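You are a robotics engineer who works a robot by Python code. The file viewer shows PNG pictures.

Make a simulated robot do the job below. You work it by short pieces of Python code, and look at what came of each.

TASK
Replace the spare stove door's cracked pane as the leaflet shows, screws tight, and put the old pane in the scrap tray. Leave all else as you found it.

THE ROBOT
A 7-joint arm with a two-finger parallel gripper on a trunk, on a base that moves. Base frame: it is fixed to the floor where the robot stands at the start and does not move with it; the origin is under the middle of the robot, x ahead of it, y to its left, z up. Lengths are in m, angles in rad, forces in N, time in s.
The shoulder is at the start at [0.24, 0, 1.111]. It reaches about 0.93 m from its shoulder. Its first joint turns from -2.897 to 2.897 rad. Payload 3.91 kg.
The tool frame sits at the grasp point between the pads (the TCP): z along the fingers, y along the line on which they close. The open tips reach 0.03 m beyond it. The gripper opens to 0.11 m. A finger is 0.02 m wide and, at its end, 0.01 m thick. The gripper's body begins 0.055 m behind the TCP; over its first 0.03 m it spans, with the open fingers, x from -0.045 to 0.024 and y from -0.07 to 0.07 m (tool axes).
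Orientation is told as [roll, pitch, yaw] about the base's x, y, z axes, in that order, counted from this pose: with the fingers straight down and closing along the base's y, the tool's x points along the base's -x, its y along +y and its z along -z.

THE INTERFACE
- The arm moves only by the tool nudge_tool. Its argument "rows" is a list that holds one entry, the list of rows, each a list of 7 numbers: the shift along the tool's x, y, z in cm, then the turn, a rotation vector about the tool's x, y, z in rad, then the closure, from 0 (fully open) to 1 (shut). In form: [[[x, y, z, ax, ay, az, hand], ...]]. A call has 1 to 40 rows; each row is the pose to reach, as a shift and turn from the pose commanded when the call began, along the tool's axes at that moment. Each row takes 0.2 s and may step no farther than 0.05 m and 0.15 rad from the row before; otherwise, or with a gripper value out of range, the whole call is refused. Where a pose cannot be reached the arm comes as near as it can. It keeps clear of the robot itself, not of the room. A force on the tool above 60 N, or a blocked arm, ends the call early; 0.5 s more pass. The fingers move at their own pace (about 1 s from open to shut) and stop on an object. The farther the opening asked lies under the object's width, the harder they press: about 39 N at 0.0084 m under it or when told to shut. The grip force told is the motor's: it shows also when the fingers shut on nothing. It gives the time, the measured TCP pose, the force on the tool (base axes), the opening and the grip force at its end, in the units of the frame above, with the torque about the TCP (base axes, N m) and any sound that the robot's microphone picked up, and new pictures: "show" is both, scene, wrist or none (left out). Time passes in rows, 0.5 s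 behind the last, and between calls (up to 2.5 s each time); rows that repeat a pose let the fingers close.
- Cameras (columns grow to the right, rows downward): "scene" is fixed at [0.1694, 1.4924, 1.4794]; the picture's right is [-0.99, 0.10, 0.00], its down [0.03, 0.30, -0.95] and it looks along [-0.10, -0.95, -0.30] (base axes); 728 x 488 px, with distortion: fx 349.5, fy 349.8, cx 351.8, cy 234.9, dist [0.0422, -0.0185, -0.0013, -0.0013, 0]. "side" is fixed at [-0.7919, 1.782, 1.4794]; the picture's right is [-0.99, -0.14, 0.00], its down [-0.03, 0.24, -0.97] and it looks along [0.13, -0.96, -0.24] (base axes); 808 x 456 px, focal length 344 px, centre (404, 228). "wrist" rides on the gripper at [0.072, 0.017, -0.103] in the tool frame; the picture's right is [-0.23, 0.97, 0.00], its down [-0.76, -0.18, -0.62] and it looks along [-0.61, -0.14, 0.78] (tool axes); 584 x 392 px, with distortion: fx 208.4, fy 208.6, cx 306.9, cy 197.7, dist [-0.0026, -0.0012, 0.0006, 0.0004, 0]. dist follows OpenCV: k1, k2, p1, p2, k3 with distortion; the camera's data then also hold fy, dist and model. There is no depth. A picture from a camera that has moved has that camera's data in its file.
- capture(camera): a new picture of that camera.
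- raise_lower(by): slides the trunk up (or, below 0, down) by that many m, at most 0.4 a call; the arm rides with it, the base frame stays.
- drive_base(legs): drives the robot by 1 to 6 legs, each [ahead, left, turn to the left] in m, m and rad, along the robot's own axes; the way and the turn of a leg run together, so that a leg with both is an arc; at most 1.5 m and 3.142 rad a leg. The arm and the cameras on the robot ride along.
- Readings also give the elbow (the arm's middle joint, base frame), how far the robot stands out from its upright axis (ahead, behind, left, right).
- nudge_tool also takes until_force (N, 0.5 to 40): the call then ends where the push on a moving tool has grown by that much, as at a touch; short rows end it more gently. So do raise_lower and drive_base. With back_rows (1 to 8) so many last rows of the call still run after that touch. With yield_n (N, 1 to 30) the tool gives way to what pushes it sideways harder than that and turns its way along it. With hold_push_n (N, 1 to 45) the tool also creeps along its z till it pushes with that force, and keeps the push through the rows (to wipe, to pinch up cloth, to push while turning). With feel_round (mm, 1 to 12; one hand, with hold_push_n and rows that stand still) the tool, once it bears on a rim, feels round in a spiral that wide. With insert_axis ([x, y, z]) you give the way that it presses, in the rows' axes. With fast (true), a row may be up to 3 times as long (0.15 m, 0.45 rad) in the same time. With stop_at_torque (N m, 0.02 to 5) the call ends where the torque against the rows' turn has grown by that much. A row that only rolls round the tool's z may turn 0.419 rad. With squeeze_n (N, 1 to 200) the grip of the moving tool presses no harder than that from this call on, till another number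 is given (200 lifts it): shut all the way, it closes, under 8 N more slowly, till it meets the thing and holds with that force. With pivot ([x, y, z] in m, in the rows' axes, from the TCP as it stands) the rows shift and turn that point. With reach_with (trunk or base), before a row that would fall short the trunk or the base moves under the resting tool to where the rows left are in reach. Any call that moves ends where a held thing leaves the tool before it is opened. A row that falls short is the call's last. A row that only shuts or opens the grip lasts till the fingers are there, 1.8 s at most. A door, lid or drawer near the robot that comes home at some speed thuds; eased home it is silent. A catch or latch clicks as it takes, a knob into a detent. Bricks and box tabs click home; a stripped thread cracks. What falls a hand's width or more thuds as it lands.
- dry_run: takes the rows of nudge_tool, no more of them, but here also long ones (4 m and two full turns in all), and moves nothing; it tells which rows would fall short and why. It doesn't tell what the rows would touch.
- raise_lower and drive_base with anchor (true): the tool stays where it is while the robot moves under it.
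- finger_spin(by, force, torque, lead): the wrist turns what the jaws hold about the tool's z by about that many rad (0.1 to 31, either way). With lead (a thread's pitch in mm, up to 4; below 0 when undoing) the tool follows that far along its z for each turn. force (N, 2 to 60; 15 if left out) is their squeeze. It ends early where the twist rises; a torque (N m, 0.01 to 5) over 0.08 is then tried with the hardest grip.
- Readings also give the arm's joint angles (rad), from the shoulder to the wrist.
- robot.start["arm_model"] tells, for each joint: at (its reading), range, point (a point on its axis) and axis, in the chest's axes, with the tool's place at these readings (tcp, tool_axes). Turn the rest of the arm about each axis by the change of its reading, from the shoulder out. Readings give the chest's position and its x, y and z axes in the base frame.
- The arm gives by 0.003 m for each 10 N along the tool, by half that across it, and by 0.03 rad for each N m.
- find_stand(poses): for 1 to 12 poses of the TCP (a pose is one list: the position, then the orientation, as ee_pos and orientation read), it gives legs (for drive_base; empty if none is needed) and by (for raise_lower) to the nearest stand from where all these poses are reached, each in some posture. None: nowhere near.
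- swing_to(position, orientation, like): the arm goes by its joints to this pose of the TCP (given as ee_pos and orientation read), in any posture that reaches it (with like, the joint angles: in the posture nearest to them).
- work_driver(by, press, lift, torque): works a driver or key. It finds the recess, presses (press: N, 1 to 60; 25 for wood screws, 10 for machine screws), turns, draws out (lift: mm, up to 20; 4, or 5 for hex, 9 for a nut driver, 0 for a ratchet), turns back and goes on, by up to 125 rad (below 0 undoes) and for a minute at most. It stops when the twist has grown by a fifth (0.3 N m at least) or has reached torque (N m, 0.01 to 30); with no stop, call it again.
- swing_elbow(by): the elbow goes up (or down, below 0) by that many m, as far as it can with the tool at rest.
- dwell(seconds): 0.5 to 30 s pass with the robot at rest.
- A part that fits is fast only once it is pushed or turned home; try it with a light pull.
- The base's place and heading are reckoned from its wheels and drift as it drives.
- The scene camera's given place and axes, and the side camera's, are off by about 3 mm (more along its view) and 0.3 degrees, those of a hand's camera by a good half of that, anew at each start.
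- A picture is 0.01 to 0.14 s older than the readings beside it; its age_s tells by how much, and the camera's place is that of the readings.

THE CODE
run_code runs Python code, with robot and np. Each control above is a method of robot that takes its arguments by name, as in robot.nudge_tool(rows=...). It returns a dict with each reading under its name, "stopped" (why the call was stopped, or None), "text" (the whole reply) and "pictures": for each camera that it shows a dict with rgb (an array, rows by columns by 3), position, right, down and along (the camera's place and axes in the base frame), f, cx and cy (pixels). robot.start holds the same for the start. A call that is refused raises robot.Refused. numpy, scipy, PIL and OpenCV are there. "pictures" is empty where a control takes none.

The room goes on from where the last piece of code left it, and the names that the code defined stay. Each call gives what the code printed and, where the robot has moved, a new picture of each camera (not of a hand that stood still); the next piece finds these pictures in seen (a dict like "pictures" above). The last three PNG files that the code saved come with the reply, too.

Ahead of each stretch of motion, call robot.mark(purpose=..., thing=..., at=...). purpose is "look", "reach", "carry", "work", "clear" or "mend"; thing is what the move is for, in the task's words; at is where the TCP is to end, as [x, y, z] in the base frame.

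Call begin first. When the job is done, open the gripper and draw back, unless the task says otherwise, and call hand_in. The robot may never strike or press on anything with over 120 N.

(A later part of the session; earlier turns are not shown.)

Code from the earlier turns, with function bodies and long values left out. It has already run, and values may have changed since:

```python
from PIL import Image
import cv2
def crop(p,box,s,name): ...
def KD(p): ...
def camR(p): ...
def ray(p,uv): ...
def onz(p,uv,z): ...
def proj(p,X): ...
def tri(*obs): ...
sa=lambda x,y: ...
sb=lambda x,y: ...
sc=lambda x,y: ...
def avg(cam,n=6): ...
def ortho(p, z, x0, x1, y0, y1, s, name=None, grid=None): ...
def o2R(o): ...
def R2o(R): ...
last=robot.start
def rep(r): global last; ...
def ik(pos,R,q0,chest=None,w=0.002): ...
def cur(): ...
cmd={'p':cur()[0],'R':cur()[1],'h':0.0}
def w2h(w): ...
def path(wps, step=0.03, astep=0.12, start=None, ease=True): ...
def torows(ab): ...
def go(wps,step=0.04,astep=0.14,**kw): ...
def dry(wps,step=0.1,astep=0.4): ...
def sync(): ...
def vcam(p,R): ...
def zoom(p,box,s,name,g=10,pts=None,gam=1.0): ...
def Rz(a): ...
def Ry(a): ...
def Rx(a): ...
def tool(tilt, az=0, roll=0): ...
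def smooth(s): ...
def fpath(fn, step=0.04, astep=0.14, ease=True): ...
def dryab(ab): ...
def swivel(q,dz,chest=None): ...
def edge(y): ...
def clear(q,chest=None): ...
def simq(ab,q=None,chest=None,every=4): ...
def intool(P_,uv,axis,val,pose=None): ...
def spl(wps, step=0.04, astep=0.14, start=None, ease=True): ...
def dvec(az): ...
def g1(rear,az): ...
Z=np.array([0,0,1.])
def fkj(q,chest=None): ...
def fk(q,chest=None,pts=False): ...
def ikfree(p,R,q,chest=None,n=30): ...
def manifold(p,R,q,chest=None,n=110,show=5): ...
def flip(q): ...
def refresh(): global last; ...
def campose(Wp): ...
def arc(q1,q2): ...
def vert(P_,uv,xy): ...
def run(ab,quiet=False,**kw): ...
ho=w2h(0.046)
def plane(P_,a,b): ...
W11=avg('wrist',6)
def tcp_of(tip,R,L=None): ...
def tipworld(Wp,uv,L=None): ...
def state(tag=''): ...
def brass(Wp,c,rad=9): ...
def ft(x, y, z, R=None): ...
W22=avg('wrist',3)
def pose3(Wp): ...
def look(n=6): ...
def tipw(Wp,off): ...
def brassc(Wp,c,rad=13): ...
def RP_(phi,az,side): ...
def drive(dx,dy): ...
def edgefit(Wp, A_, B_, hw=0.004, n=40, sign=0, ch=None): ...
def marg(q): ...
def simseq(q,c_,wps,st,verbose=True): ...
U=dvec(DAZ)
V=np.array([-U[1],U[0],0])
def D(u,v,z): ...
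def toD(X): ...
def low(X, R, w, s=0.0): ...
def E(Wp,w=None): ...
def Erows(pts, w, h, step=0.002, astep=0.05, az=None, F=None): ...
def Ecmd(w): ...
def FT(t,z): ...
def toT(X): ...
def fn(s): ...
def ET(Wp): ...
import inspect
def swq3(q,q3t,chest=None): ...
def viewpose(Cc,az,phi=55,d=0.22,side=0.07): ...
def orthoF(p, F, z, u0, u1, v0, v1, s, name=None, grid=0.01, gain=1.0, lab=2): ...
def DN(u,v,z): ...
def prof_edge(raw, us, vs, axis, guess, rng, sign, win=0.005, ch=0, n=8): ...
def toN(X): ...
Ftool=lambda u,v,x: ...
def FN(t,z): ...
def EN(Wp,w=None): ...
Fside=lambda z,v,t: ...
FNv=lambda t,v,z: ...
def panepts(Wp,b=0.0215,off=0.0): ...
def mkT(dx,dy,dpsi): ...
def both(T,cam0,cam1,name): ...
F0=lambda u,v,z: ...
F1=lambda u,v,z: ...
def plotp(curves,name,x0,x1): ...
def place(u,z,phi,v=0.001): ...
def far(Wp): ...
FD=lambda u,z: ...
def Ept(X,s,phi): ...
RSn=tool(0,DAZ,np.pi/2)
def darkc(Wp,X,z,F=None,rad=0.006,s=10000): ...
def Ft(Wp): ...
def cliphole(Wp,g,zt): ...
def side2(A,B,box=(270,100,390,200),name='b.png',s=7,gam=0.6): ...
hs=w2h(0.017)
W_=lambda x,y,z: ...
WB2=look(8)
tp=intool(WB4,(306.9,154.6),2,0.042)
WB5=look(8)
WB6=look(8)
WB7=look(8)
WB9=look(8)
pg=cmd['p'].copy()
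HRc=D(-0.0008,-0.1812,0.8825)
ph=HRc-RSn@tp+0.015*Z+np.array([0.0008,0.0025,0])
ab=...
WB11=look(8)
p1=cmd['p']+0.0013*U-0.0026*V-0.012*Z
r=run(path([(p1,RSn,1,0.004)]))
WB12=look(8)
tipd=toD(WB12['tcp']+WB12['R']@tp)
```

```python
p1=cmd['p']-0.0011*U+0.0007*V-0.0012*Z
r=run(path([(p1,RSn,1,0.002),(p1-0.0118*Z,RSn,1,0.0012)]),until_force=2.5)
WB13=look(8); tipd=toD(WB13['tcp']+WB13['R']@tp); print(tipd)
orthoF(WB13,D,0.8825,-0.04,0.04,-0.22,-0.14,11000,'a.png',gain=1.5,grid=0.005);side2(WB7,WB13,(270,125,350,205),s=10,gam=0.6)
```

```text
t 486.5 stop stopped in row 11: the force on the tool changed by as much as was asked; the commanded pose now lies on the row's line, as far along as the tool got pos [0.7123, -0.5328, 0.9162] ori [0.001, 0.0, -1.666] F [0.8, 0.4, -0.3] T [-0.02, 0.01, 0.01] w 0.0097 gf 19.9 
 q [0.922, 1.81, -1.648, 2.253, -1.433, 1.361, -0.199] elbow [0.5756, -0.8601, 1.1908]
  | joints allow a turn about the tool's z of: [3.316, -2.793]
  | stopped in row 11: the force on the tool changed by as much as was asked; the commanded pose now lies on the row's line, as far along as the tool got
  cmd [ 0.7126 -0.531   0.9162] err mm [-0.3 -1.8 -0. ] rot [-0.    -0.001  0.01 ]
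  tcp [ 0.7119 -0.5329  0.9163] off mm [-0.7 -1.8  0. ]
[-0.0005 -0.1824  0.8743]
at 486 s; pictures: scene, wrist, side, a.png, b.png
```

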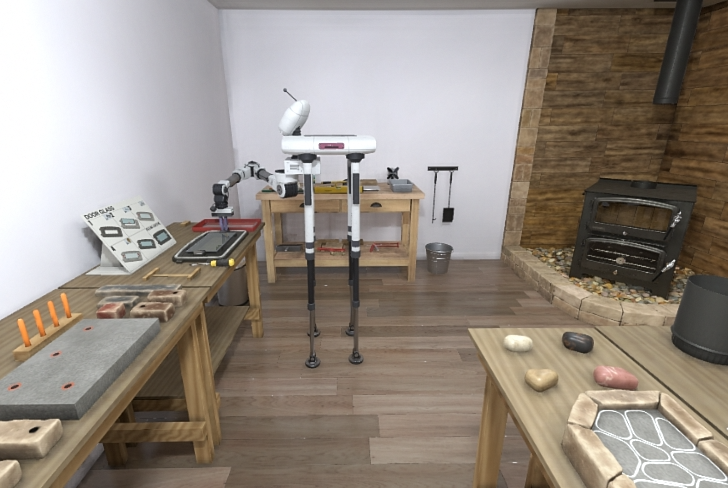

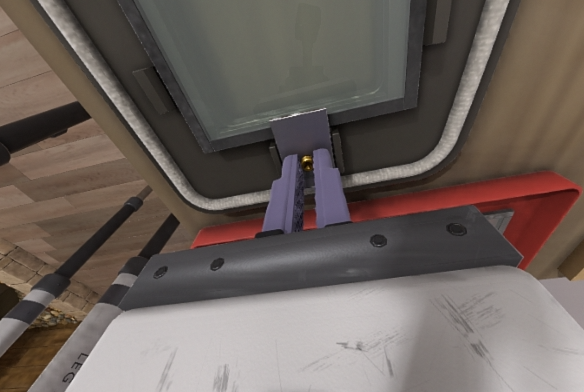

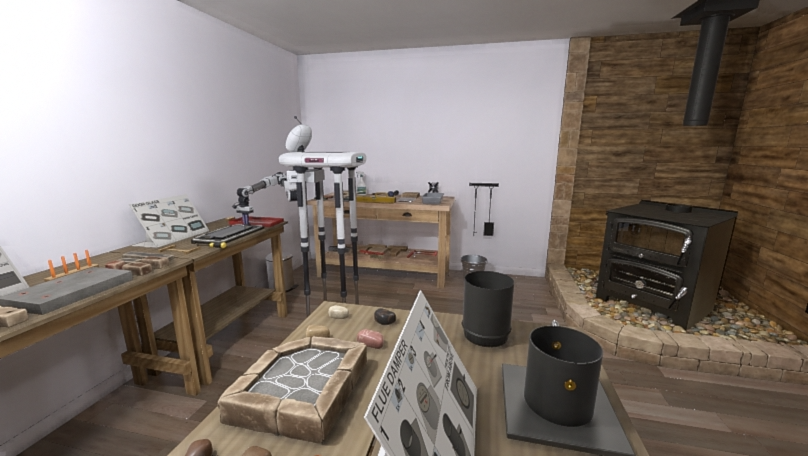

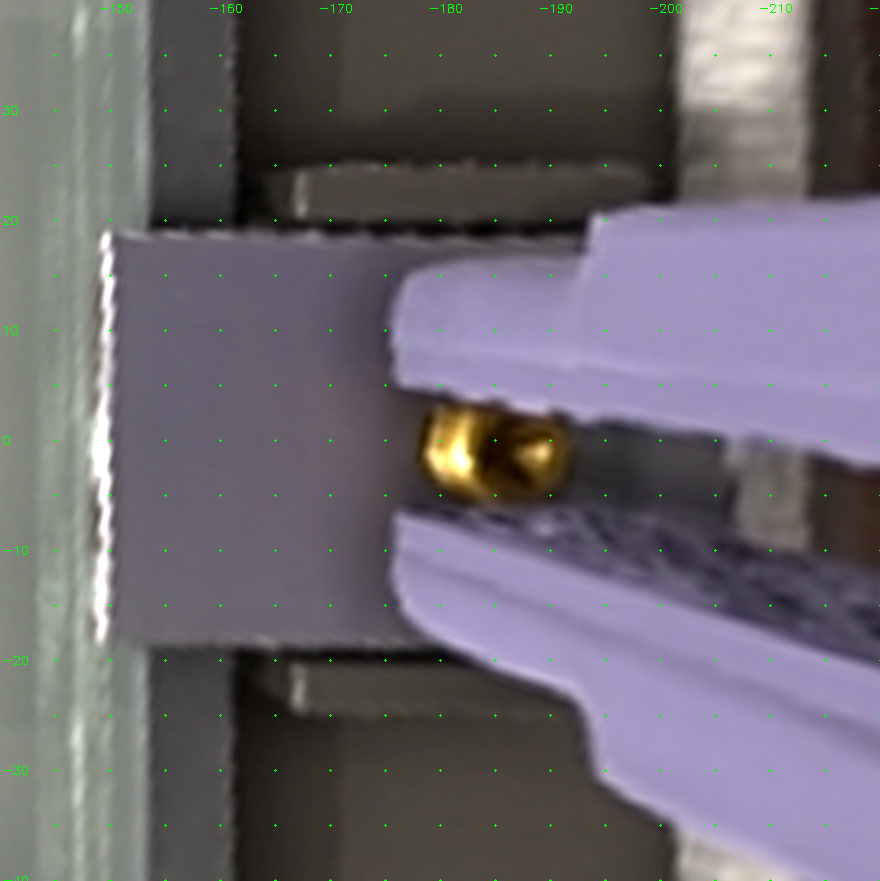

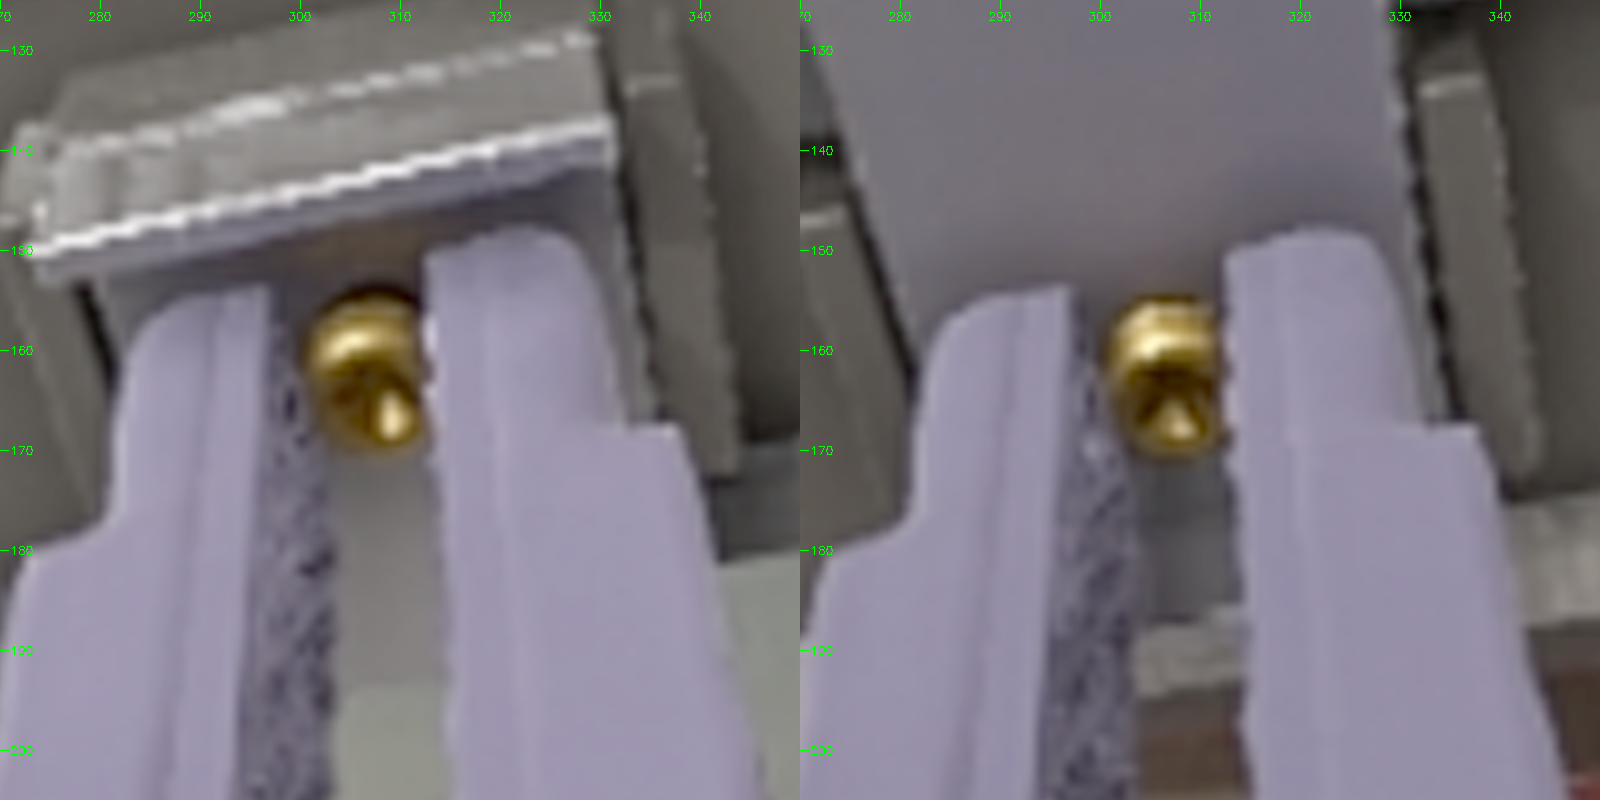

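```python
p1=cmd['p'].copy()
ab=[(p1,RSn,hs)]
ab+=spl([(p1+0.018*Z,RSn,hs),(p1+0.05*Z,RSn,ho)],step=0.016,start=ab[-1])
robot.mark(purpose='clear',thing='screw',at=[float(x) for x in ab[-1][0]])
r=run(ab)
WB14=look(8)
orthoF(WB14,D,0.888,-0.04,0.04,-0.22,-0.14,11000,'a.png',gain=1.4,grid=0.005)
ims=[]
for i in range(3,25):
    Wp=globals()['W%d'%i]; p_,R_=campose(Wp); print(i,p_.round(4),'z',R_[:,2].round(3),'x',R_[:,0].round(3),Wp.get('q'))
    a=cv2.resize(Wp['rgb'],None,fx=0.55,fy=0.55,interpolation=cv2.INTER_AREA).copy(); cv2.putText(a,str(i),(5,200),0,1,(255,0,255),2); ims.append(a)
while len(ims)%5: ims.append(ims[0]*0)
Image.fromarray(np.vstack([np.hstack(ims[i:i+5]) for i in range(0,len(ims),5)])).save('b.png')
```

```text
t 488.3 stop None pos [0.7114, -0.5339, 0.9667] ori [0.001, 0.0, -1.668] F [0.5, 0.3, -0.3] T [-0.02, -0.01, 0.0] w 0.0453 gf 0.0 
 q [0.949, 1.866, -1.525, 2.236, -1.311, 1.424, -0.232] elbow [0.5646, -0.8622, 1.2135]
  | joints allow a turn about the tool's z of: [3.316, -2.793]
  cmd [ 0.7126 -0.531   0.9662] err mm [-1.2 -2.9  0.5] rot [-0.    -0.001  0.008]
  tcp [ 0.7118 -0.5336  0.9671] off mm [-0.8 -2.6  0.8]
3 [ 0.863  -0.4971  0.9497] z [ 0.856  0.001 -0.516] x [ 0.516 -0.002  0.856] None
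4 [ 0.9375 -0.5049  0.893 ] z [ 0.848 -0.031 -0.529] x [ 0.528 -0.025  0.849] None
5 [ 0.937  -0.5035  0.8766] z [ 0.848 -0.034 -0.529] x [ 0.528 -0.023  0.849] None
6 [ 0.9256 -0.5031  0.9785] z [ 0.846 -0.032 -0.532] x [ 0.531 -0.023  0.847] None
7 [ 0.7138 -0.5255  0.9769] z [ 0.847 -0.035 -0.531] x [ 0.531 -0.027  0.847] None
8 [ 0.5817 -0.058   0.9214] z [ 0.842 -0.064 -0.536] x [ 0.534 -0.044  0.844] None
9 [ 0.5849 -0.0587  0.8769] z [ 0.845 -0.064 -0.53 ] x [ 0.529 -0.044  0.848] None
10 [ 0.5906 -0.0606  0.8656] z [ 0.997 -0.081 -0.002] x [ 0.002 -0.     1.   ] None
11 [ 0.5905 -0.0599  0.8668] z [ 0.996 -0.079 -0.051] x [ 0.05  -0.005  0.999] None
12 [ 0.7402 -0.167   1.0801] z [-0.002 -0.001 -1.   ] x [ 0.996 -0.091 -0.002] None
13 [ 0.7471 -0.1699  1.0621] z [ 0.    -0.002 -1.   ] x [ 0.996 -0.09   0.   ] None
14 [ 0.7438 -0.1694  1.0693] z [-0.011  0.003 -1.   ] x [-0.974  0.228  0.011] None
15 [ 0.7436 -0.1684  1.071 ] z [-0.012  0.012 -1.   ] x [-0.838  0.546  0.016] None
16 [ 0.7121 -0.5286  1.0809] z [ 0.001 -0.004 -1.   ] x [-0.968  0.25  -0.002] None
17 [ 0.7062 -0.5262  1.0631] z [ 0.    -0.004 -1.   ] x [-0.968  0.251 -0.002] None
18 [ 0.7089 -0.5274  1.0691] z [-0.008  0.006 -1.   ] x [-0.612  0.791  0.009] None
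19 [ 0.711  -0.5277  1.0703] z [-0.003  0.01  -1.   ] x [-0.303  0.953  0.011] None
20 [ 0.7086 -0.5272  1.0699] z [-0.002  0.01  -1.   ] x [-0.17   0.985  0.011] None
21 [ 0.5904 -0.061   0.8745] z [ 0.995 -0.079 -0.058] x [ 0.058 -0.002  0.998] None
22 [ 0.5904 -0.0611  0.8675] z [ 0.995 -0.08  -0.057] x [ 0.057 -0.001  0.998] None
23 [ 0.7405 -0.1686  0.9343] z [-0.001  0.004 -1.   ] x [0.091 0.996 0.004] [ 0.36   1.73  -1.752  1.124 -1.346  1.477 -0.747]
24 [ 0.7465 -0.1709  0.9215] z [-0.001  0.004 -1.   ] x [0.092 0.996 0.004] [ 0.347  1.707 -1.763  1.093 -1.356  1.464 -0.766]
at 488 s; pictures: scene, wrist, side, a.png, b.png
```

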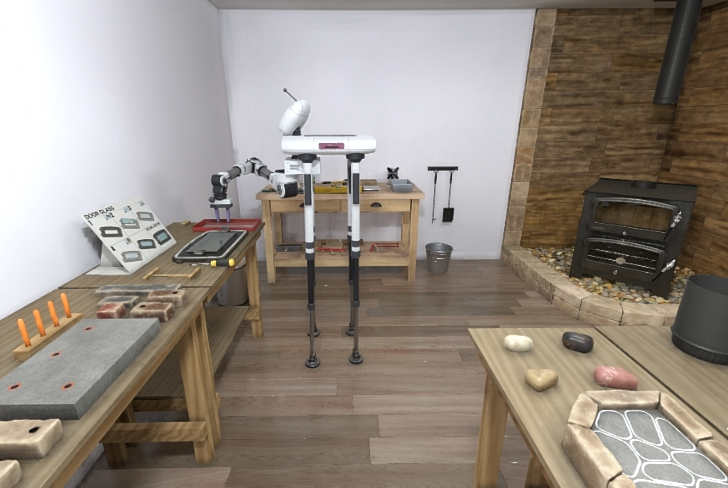

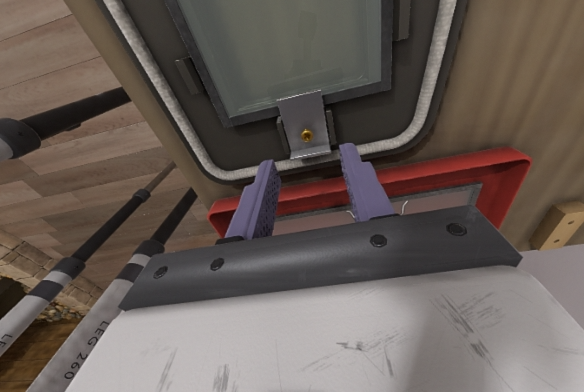

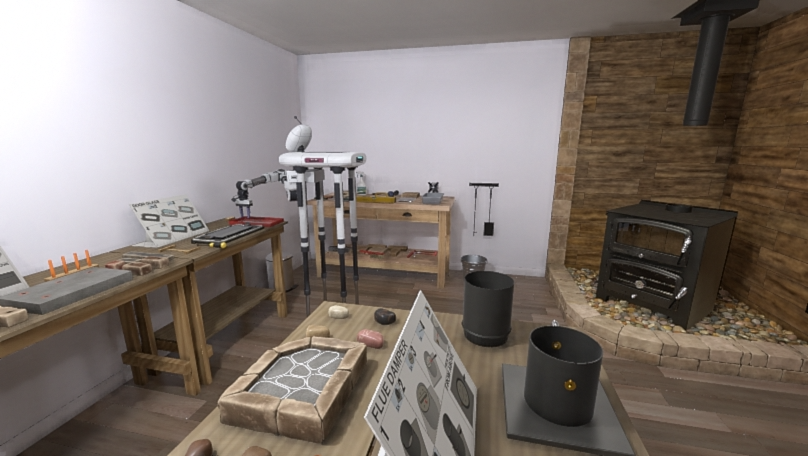

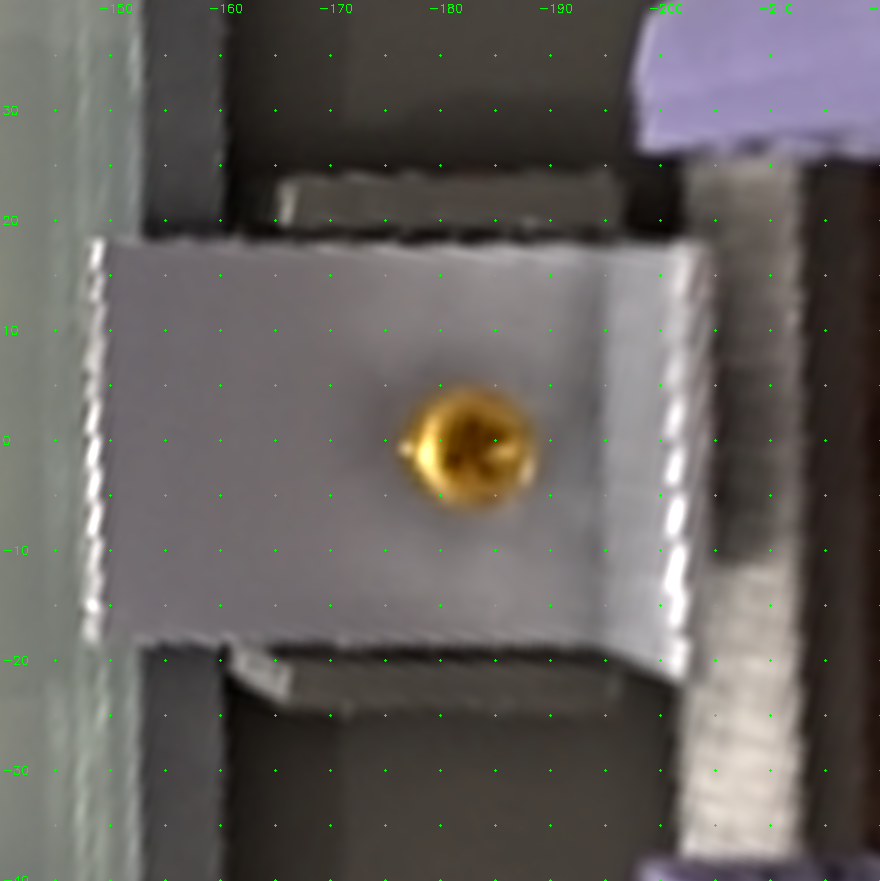

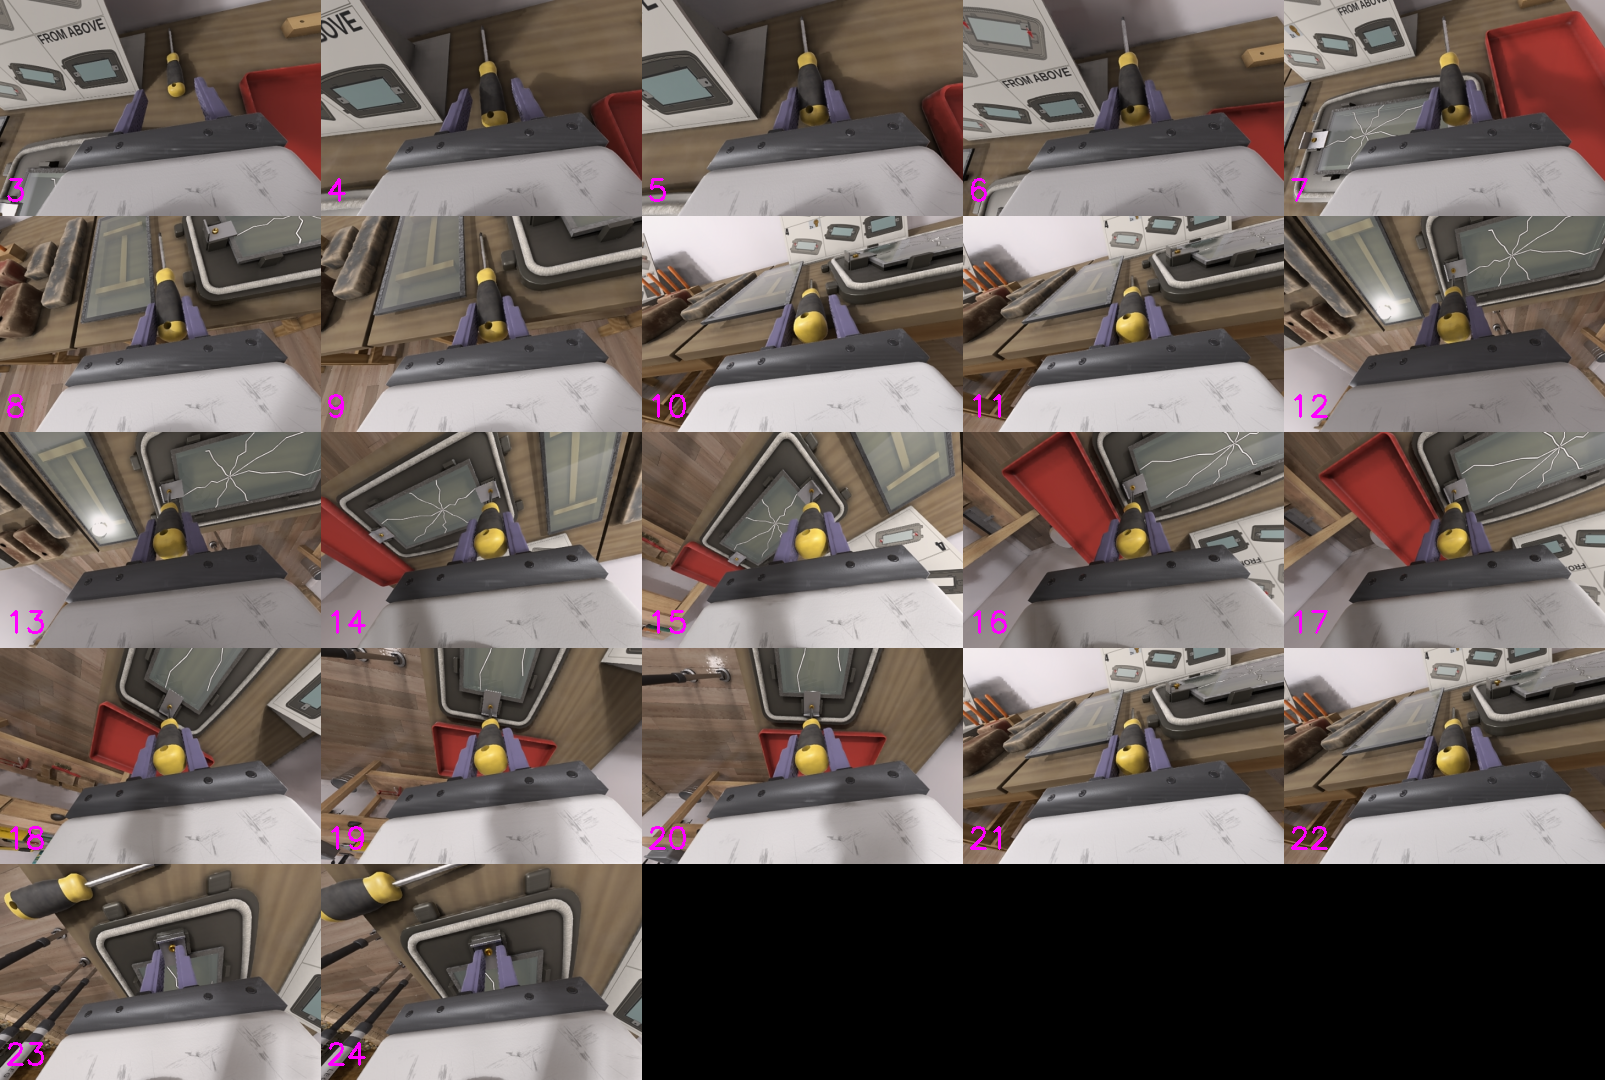

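```python
pH2=np.array([0.5985,-0.063,0.8665]); RH2=tool(np.pi/2-0.054,-0.097,np.pi)
sh=np.array([-0.232,0.297,0]); ch_=np.array(last['chest position'])+sh
pre=pH2-RH2[:,2]*0.075+0.012*Z
ab=spl([(np.array([0.49,-0.12,0.935]),tool(0.85,-0.097,np.pi-0.35),ho),(pre,RH2,ho),(pH2,RH2,ho)],start=(cmd['p']+sh,cmd['R'],ho))
simq(ab,None,ch_,every=4)
robot.mark(purpose='reach',thing='screwdriver',at=[float(x) for x in pH2])
r=drive(-0.232,0.297)
WE0=look(8)
ab=spl([(np.array([0.49,-0.12,0.935]),tool(0.85,-0.097,np.pi-0.35),ho),(pre,RH2,ho)])
simq(ab,every=0); dryab(ab+path([(pH2,RH2,ho)],start=ab[-1]))
```

```text
0 [ 0.95  1.87 -1.52  2.25 -1.34  1.39 -0.15] 0.0 elbow [ 0.332 -0.563  1.216] clr 0.257
4 [ 0.92  1.87 -1.54  2.44 -1.72  1.24  0.6 ] 0.0 elbow [ 0.34  -0.556  1.216] clr 0.266
8 [ 0.66  1.8  -1.67  2.52 -2.2   1.51  1.41] 0.0 elbow [ 0.403 -0.496  1.188] clr 0.262
12 [ 0.31  1.69 -1.94  2.45 -2.66  1.91  1.96] 0.0 elbow [ 0.46  -0.388  1.139] clr 0.202
16 [-0.19  1.83 -2.47  2.13 -2.71  2.01  2.65] 0.0 elbow [ 0.459 -0.222  1.174] clr 0.17
18 [-0.15  1.84 -2.52  2.01 -2.76  1.85  2.63] 0.0 elbow [ 0.461 -0.236  1.177] clr 0.129
min clr 0.129
t 491.2 stop None pos [0.4807, -0.2399, 0.9666] ori [0.001, 0.0, -1.668] F [0.3, -0.3, -0.7] T [0.05, -0.02, -0.01] w 0.0453 gf 0.1 
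 q [0.948, 1.868, -1.525, 2.236, -1.311, 1.426, -0.23] elbow [0.334, -0.5667, 1.2146]
[-0.1274, -0.2904, -0.032] [0.0127, -0.2968, 1.11]
  tcp [ 0.4811 -0.2395  0.9676] off mm [-0.8 -2.6  0.8]
16 [-0.29  1.89 -2.53  2.17 -2.58  2.01  2.76] 0.0 elbow [ 0.447 -0.192  1.194] clr 0.19
min clr 0.183
20 rows: every row is in reach
at 491 s; pictures: scene, wrist, side
```

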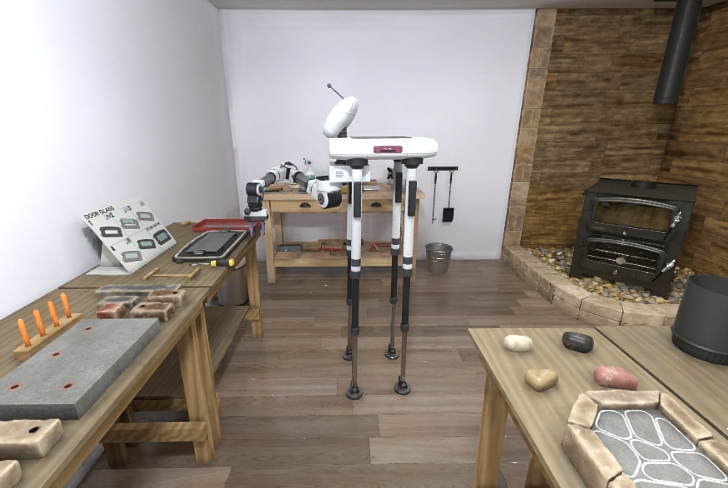

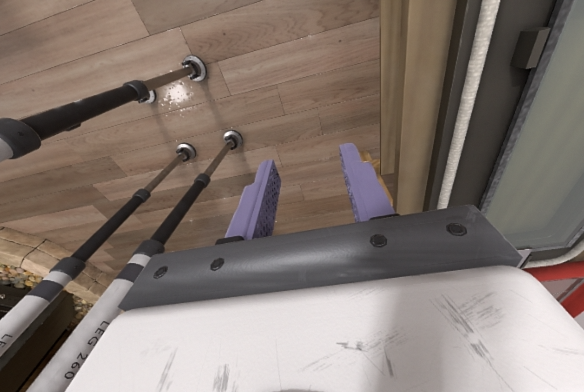

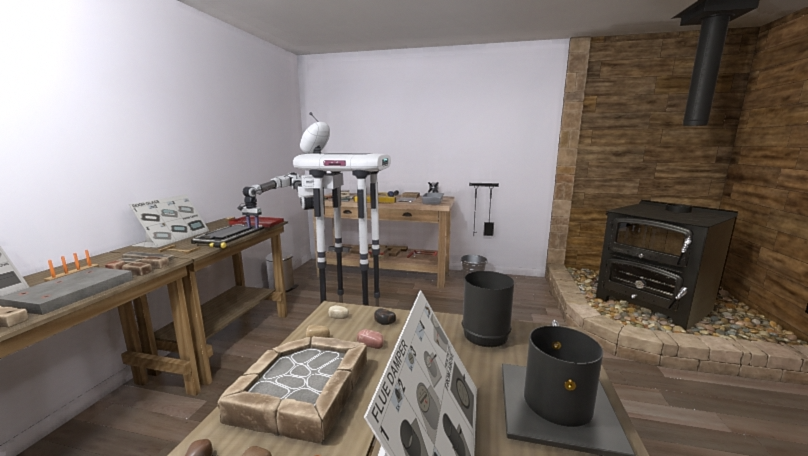

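```python
pre=pH2+np.array([-0.012,0.001,0.05]); Rpre=tool(np.pi/2-0.2,-0.097,np.pi)
ab=spl([(np.array([0.545,-0.125,0.96]),tool(0.75,-0.097,np.pi-0.45),ho),(pre,Rpre,ho)])
simq(ab+path([(pH2,RH2,ho)],start=ab[-1]),every=5); dryab(ab+path([(pH2,RH2,ho)],start=ab[-1]))
r=run(ab)
WE1=look(8)
orthoF(WE1,W_,0.867,0.54,0.8,-0.16,0.02,4000,'a.png',gain=1.2)
m=zoom(WE1,(240,60,380,260),5,'b.png',20,None,0.7)
```

```text
0 [ 0.94  1.87 -1.53  2.25 -1.34  1.39 -0.15] 0.0 elbow [ 0.336 -0.564  1.217] clr 0.256
5 [ 0.81  1.89 -1.57  2.36 -1.81  1.27  0.76] 0.0 elbow [ 0.366 -0.534  1.221] clr 0.256
10 [ 0.5   1.82 -1.74  2.34 -2.33  1.58  1.62] 0.0 elbow [ 0.432 -0.448  1.192] clr 0.231
15 [ 0.15  1.74 -2.13  2.15 -2.86  1.86  2.25] 0.0 elbow [ 0.47  -0.335  1.153] clr 0.158
17 [-0.07  1.77 -2.43  2.01 -2.86  1.89  2.52] 0.0 elbow [ 0.47  -0.264  1.154] clr 0.124
min clr 0.124
18 rows: every row is in reach
t 495.0 stop None pos [0.5844, -0.0626, 0.916] ori [0.013, 1.373, 3.065] F [-0.5, 0.2, 0.2] T [-0.02, 0.0, 0.0] w 0.0453 gf 0.0 
 q [0.133, 1.772, -2.147, 2.154, -2.84, 1.854, 2.274] elbow [0.4695, -0.3301, 1.1631]
  | joints allow a turn about the tool's z of: [0.698, -5.585]
  cmd [ 0.5865 -0.062   0.9165] err mm [-2.1 -0.6 -0.5] rot [-0.003 -0.002  0.008]
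  tcp [ 0.5843 -0.062   0.9162] off mm [-2.2  0.  -0.3]
at 495 s; pictures: scene, wrist, side, a.png, b.png
```

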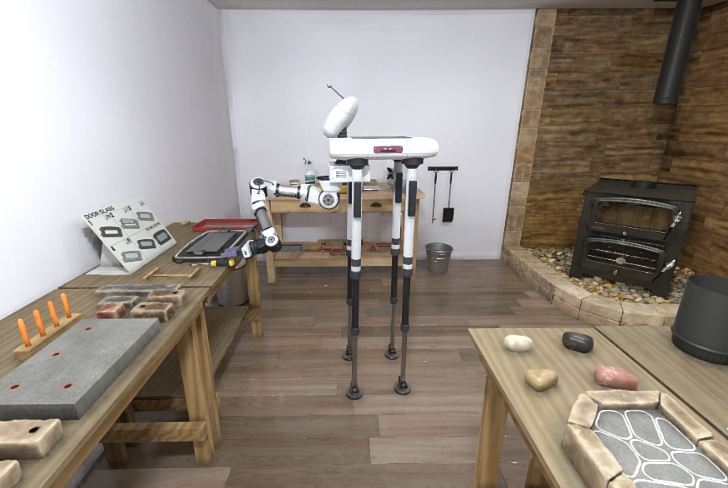

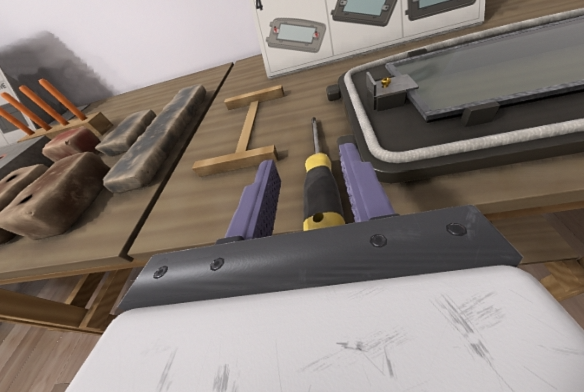

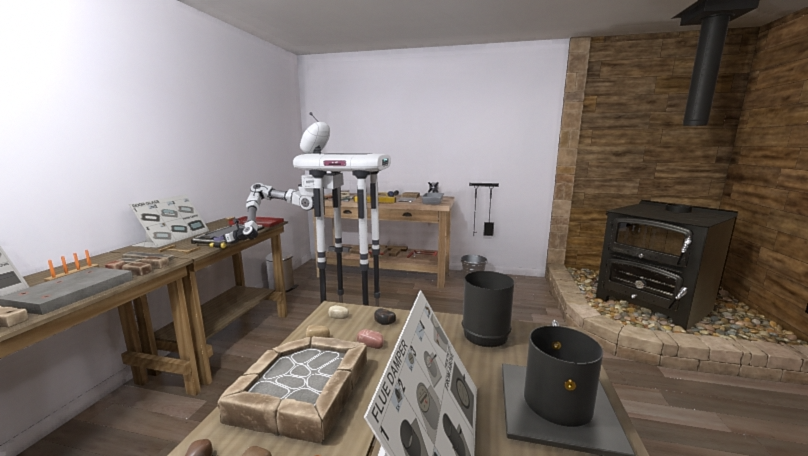

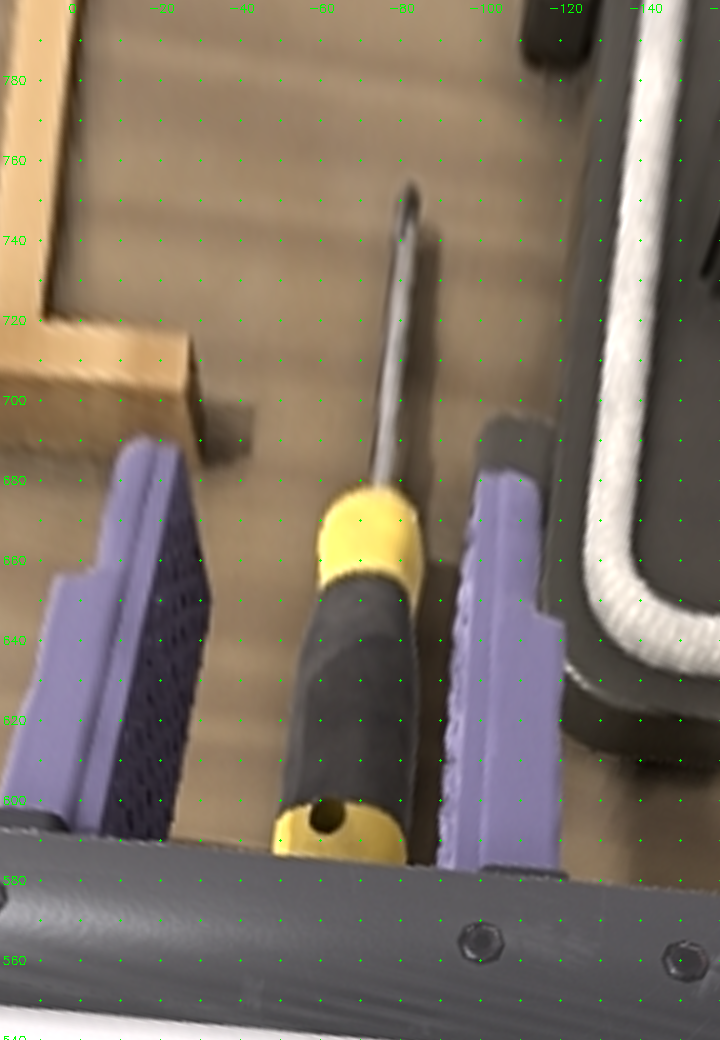

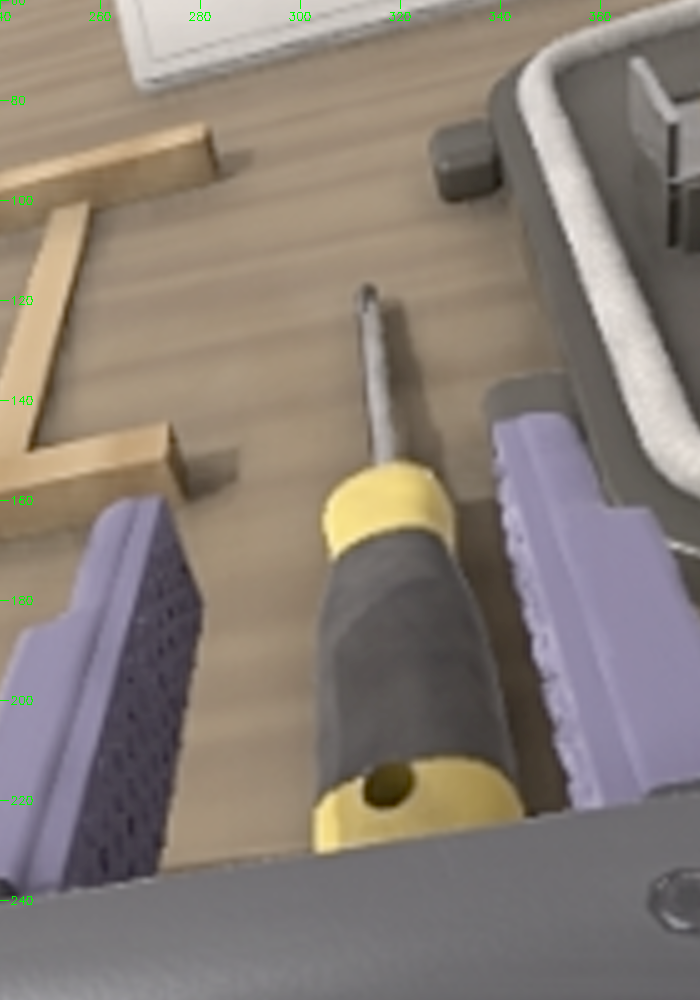

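```python
pH2=np.array([0.6015,-0.0656,0.8667]); RH2=tool(np.pi/2-0.054,-0.110,np.pi)
ab=spl([(pH2+np.array([-0.002,0,0.022]),tool(np.pi/2-0.09,-0.110,np.pi),ho),(pH2,RH2,ho)],step=0.011)
dryab(ab)
r=run(ab)
WE2=look(8)
side2(W22,WE2,(240,90,380,250),s=6,gam=0.7); print(campose(W22)[0])
```

```text
6 rows: every row is in reach
t 496.7 stop None pos [0.6, -0.0669, 0.8664] ori [0.096, 1.523, 3.138] F [-0.4, -0.3, 1.1] T [0.01, 0.02, 0.03] w 0.0453 gf 0.2 
 q [-0.079, 1.785, -2.447, 2.009, -2.847, 1.887, 2.539] elbow [0.4708, -0.2601, 1.1589]
  | joints allow a turn about the tool's z of: [0.349, -5.585]
  cmd [ 0.6015 -0.0656  0.8667] err mm [-1.5 -1.3 -0.3] rot [-0.005 -0.006  0.011]
  tcp [ 0.6001 -0.0664  0.8669] off mm [-1.4 -0.8  0.2]
[ 0.5904 -0.0611  0.8675]
at 497 s; pictures: scene, wrist, side, b.png
```

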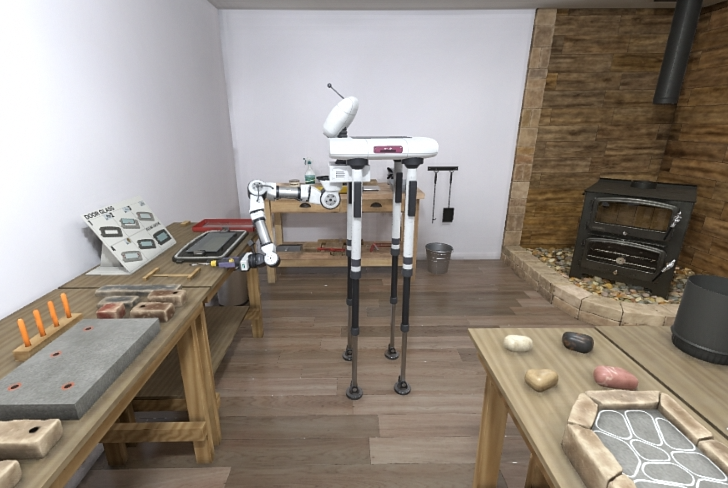

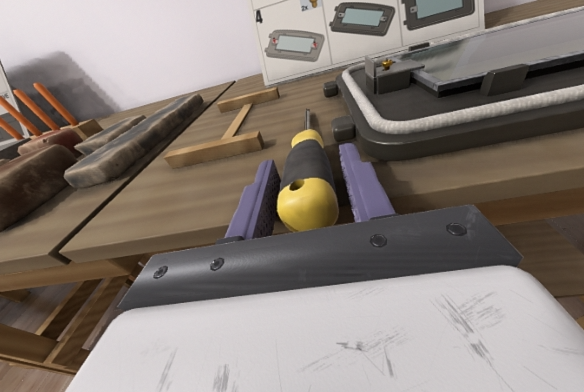

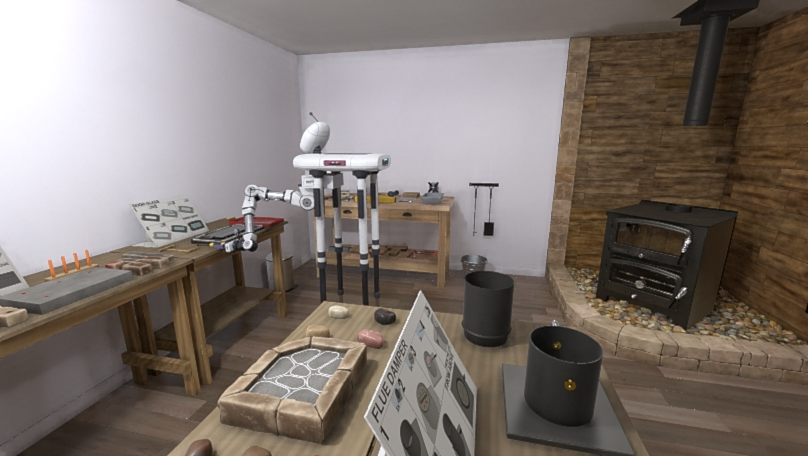

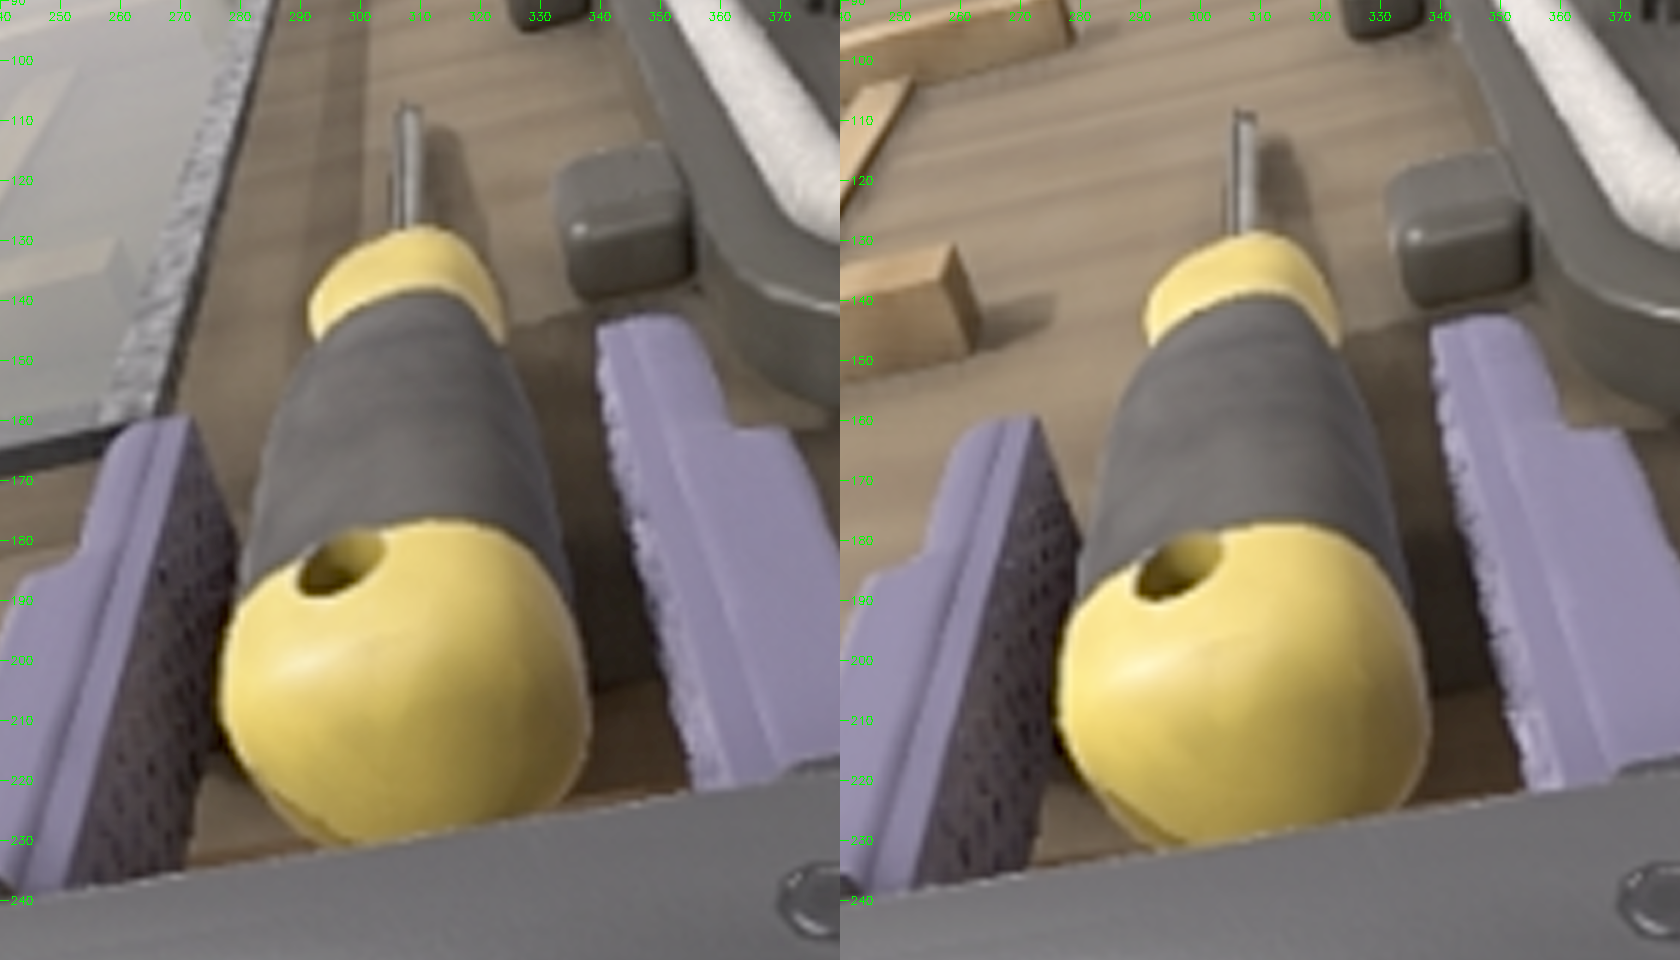

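```python
pH2=pH2+np.array([0,0.0002,0.0006]); RH2=tool(np.pi/2-0.073,-0.110,np.pi)
r=run([(pH2,RH2,ho),(pH2,RH2,1.0)],squeeze_n=200)
WE3=look(8)
side2(W11,WE3,(240,90,380,250),s=6,gam=0.7); side2(W11,WE3,(295,98,320,123),'a.png',s=24,gam=0.7)
c=brassc(WE3,(386.5,63),7); print(c)
c1=brassc(WE1,(385,81),7); print(c1, onz(WE1,c1,0.887), onz(WE3,c,0.887))
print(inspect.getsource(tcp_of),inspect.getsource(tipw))
```

```text
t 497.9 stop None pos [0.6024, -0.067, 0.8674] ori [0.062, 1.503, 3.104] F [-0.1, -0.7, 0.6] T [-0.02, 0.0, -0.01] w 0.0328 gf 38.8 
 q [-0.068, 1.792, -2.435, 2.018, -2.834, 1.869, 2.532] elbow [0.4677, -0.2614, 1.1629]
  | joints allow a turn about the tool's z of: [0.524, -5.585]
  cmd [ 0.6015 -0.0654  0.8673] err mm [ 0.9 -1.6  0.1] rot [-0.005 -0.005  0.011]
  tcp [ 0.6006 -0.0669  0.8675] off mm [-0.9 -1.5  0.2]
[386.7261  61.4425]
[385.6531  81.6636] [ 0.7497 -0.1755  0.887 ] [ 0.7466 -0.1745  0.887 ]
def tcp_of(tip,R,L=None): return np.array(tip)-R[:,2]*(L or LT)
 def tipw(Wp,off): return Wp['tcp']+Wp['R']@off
at 498 s; pictures: scene, wrist, side, b.png, a.png
```

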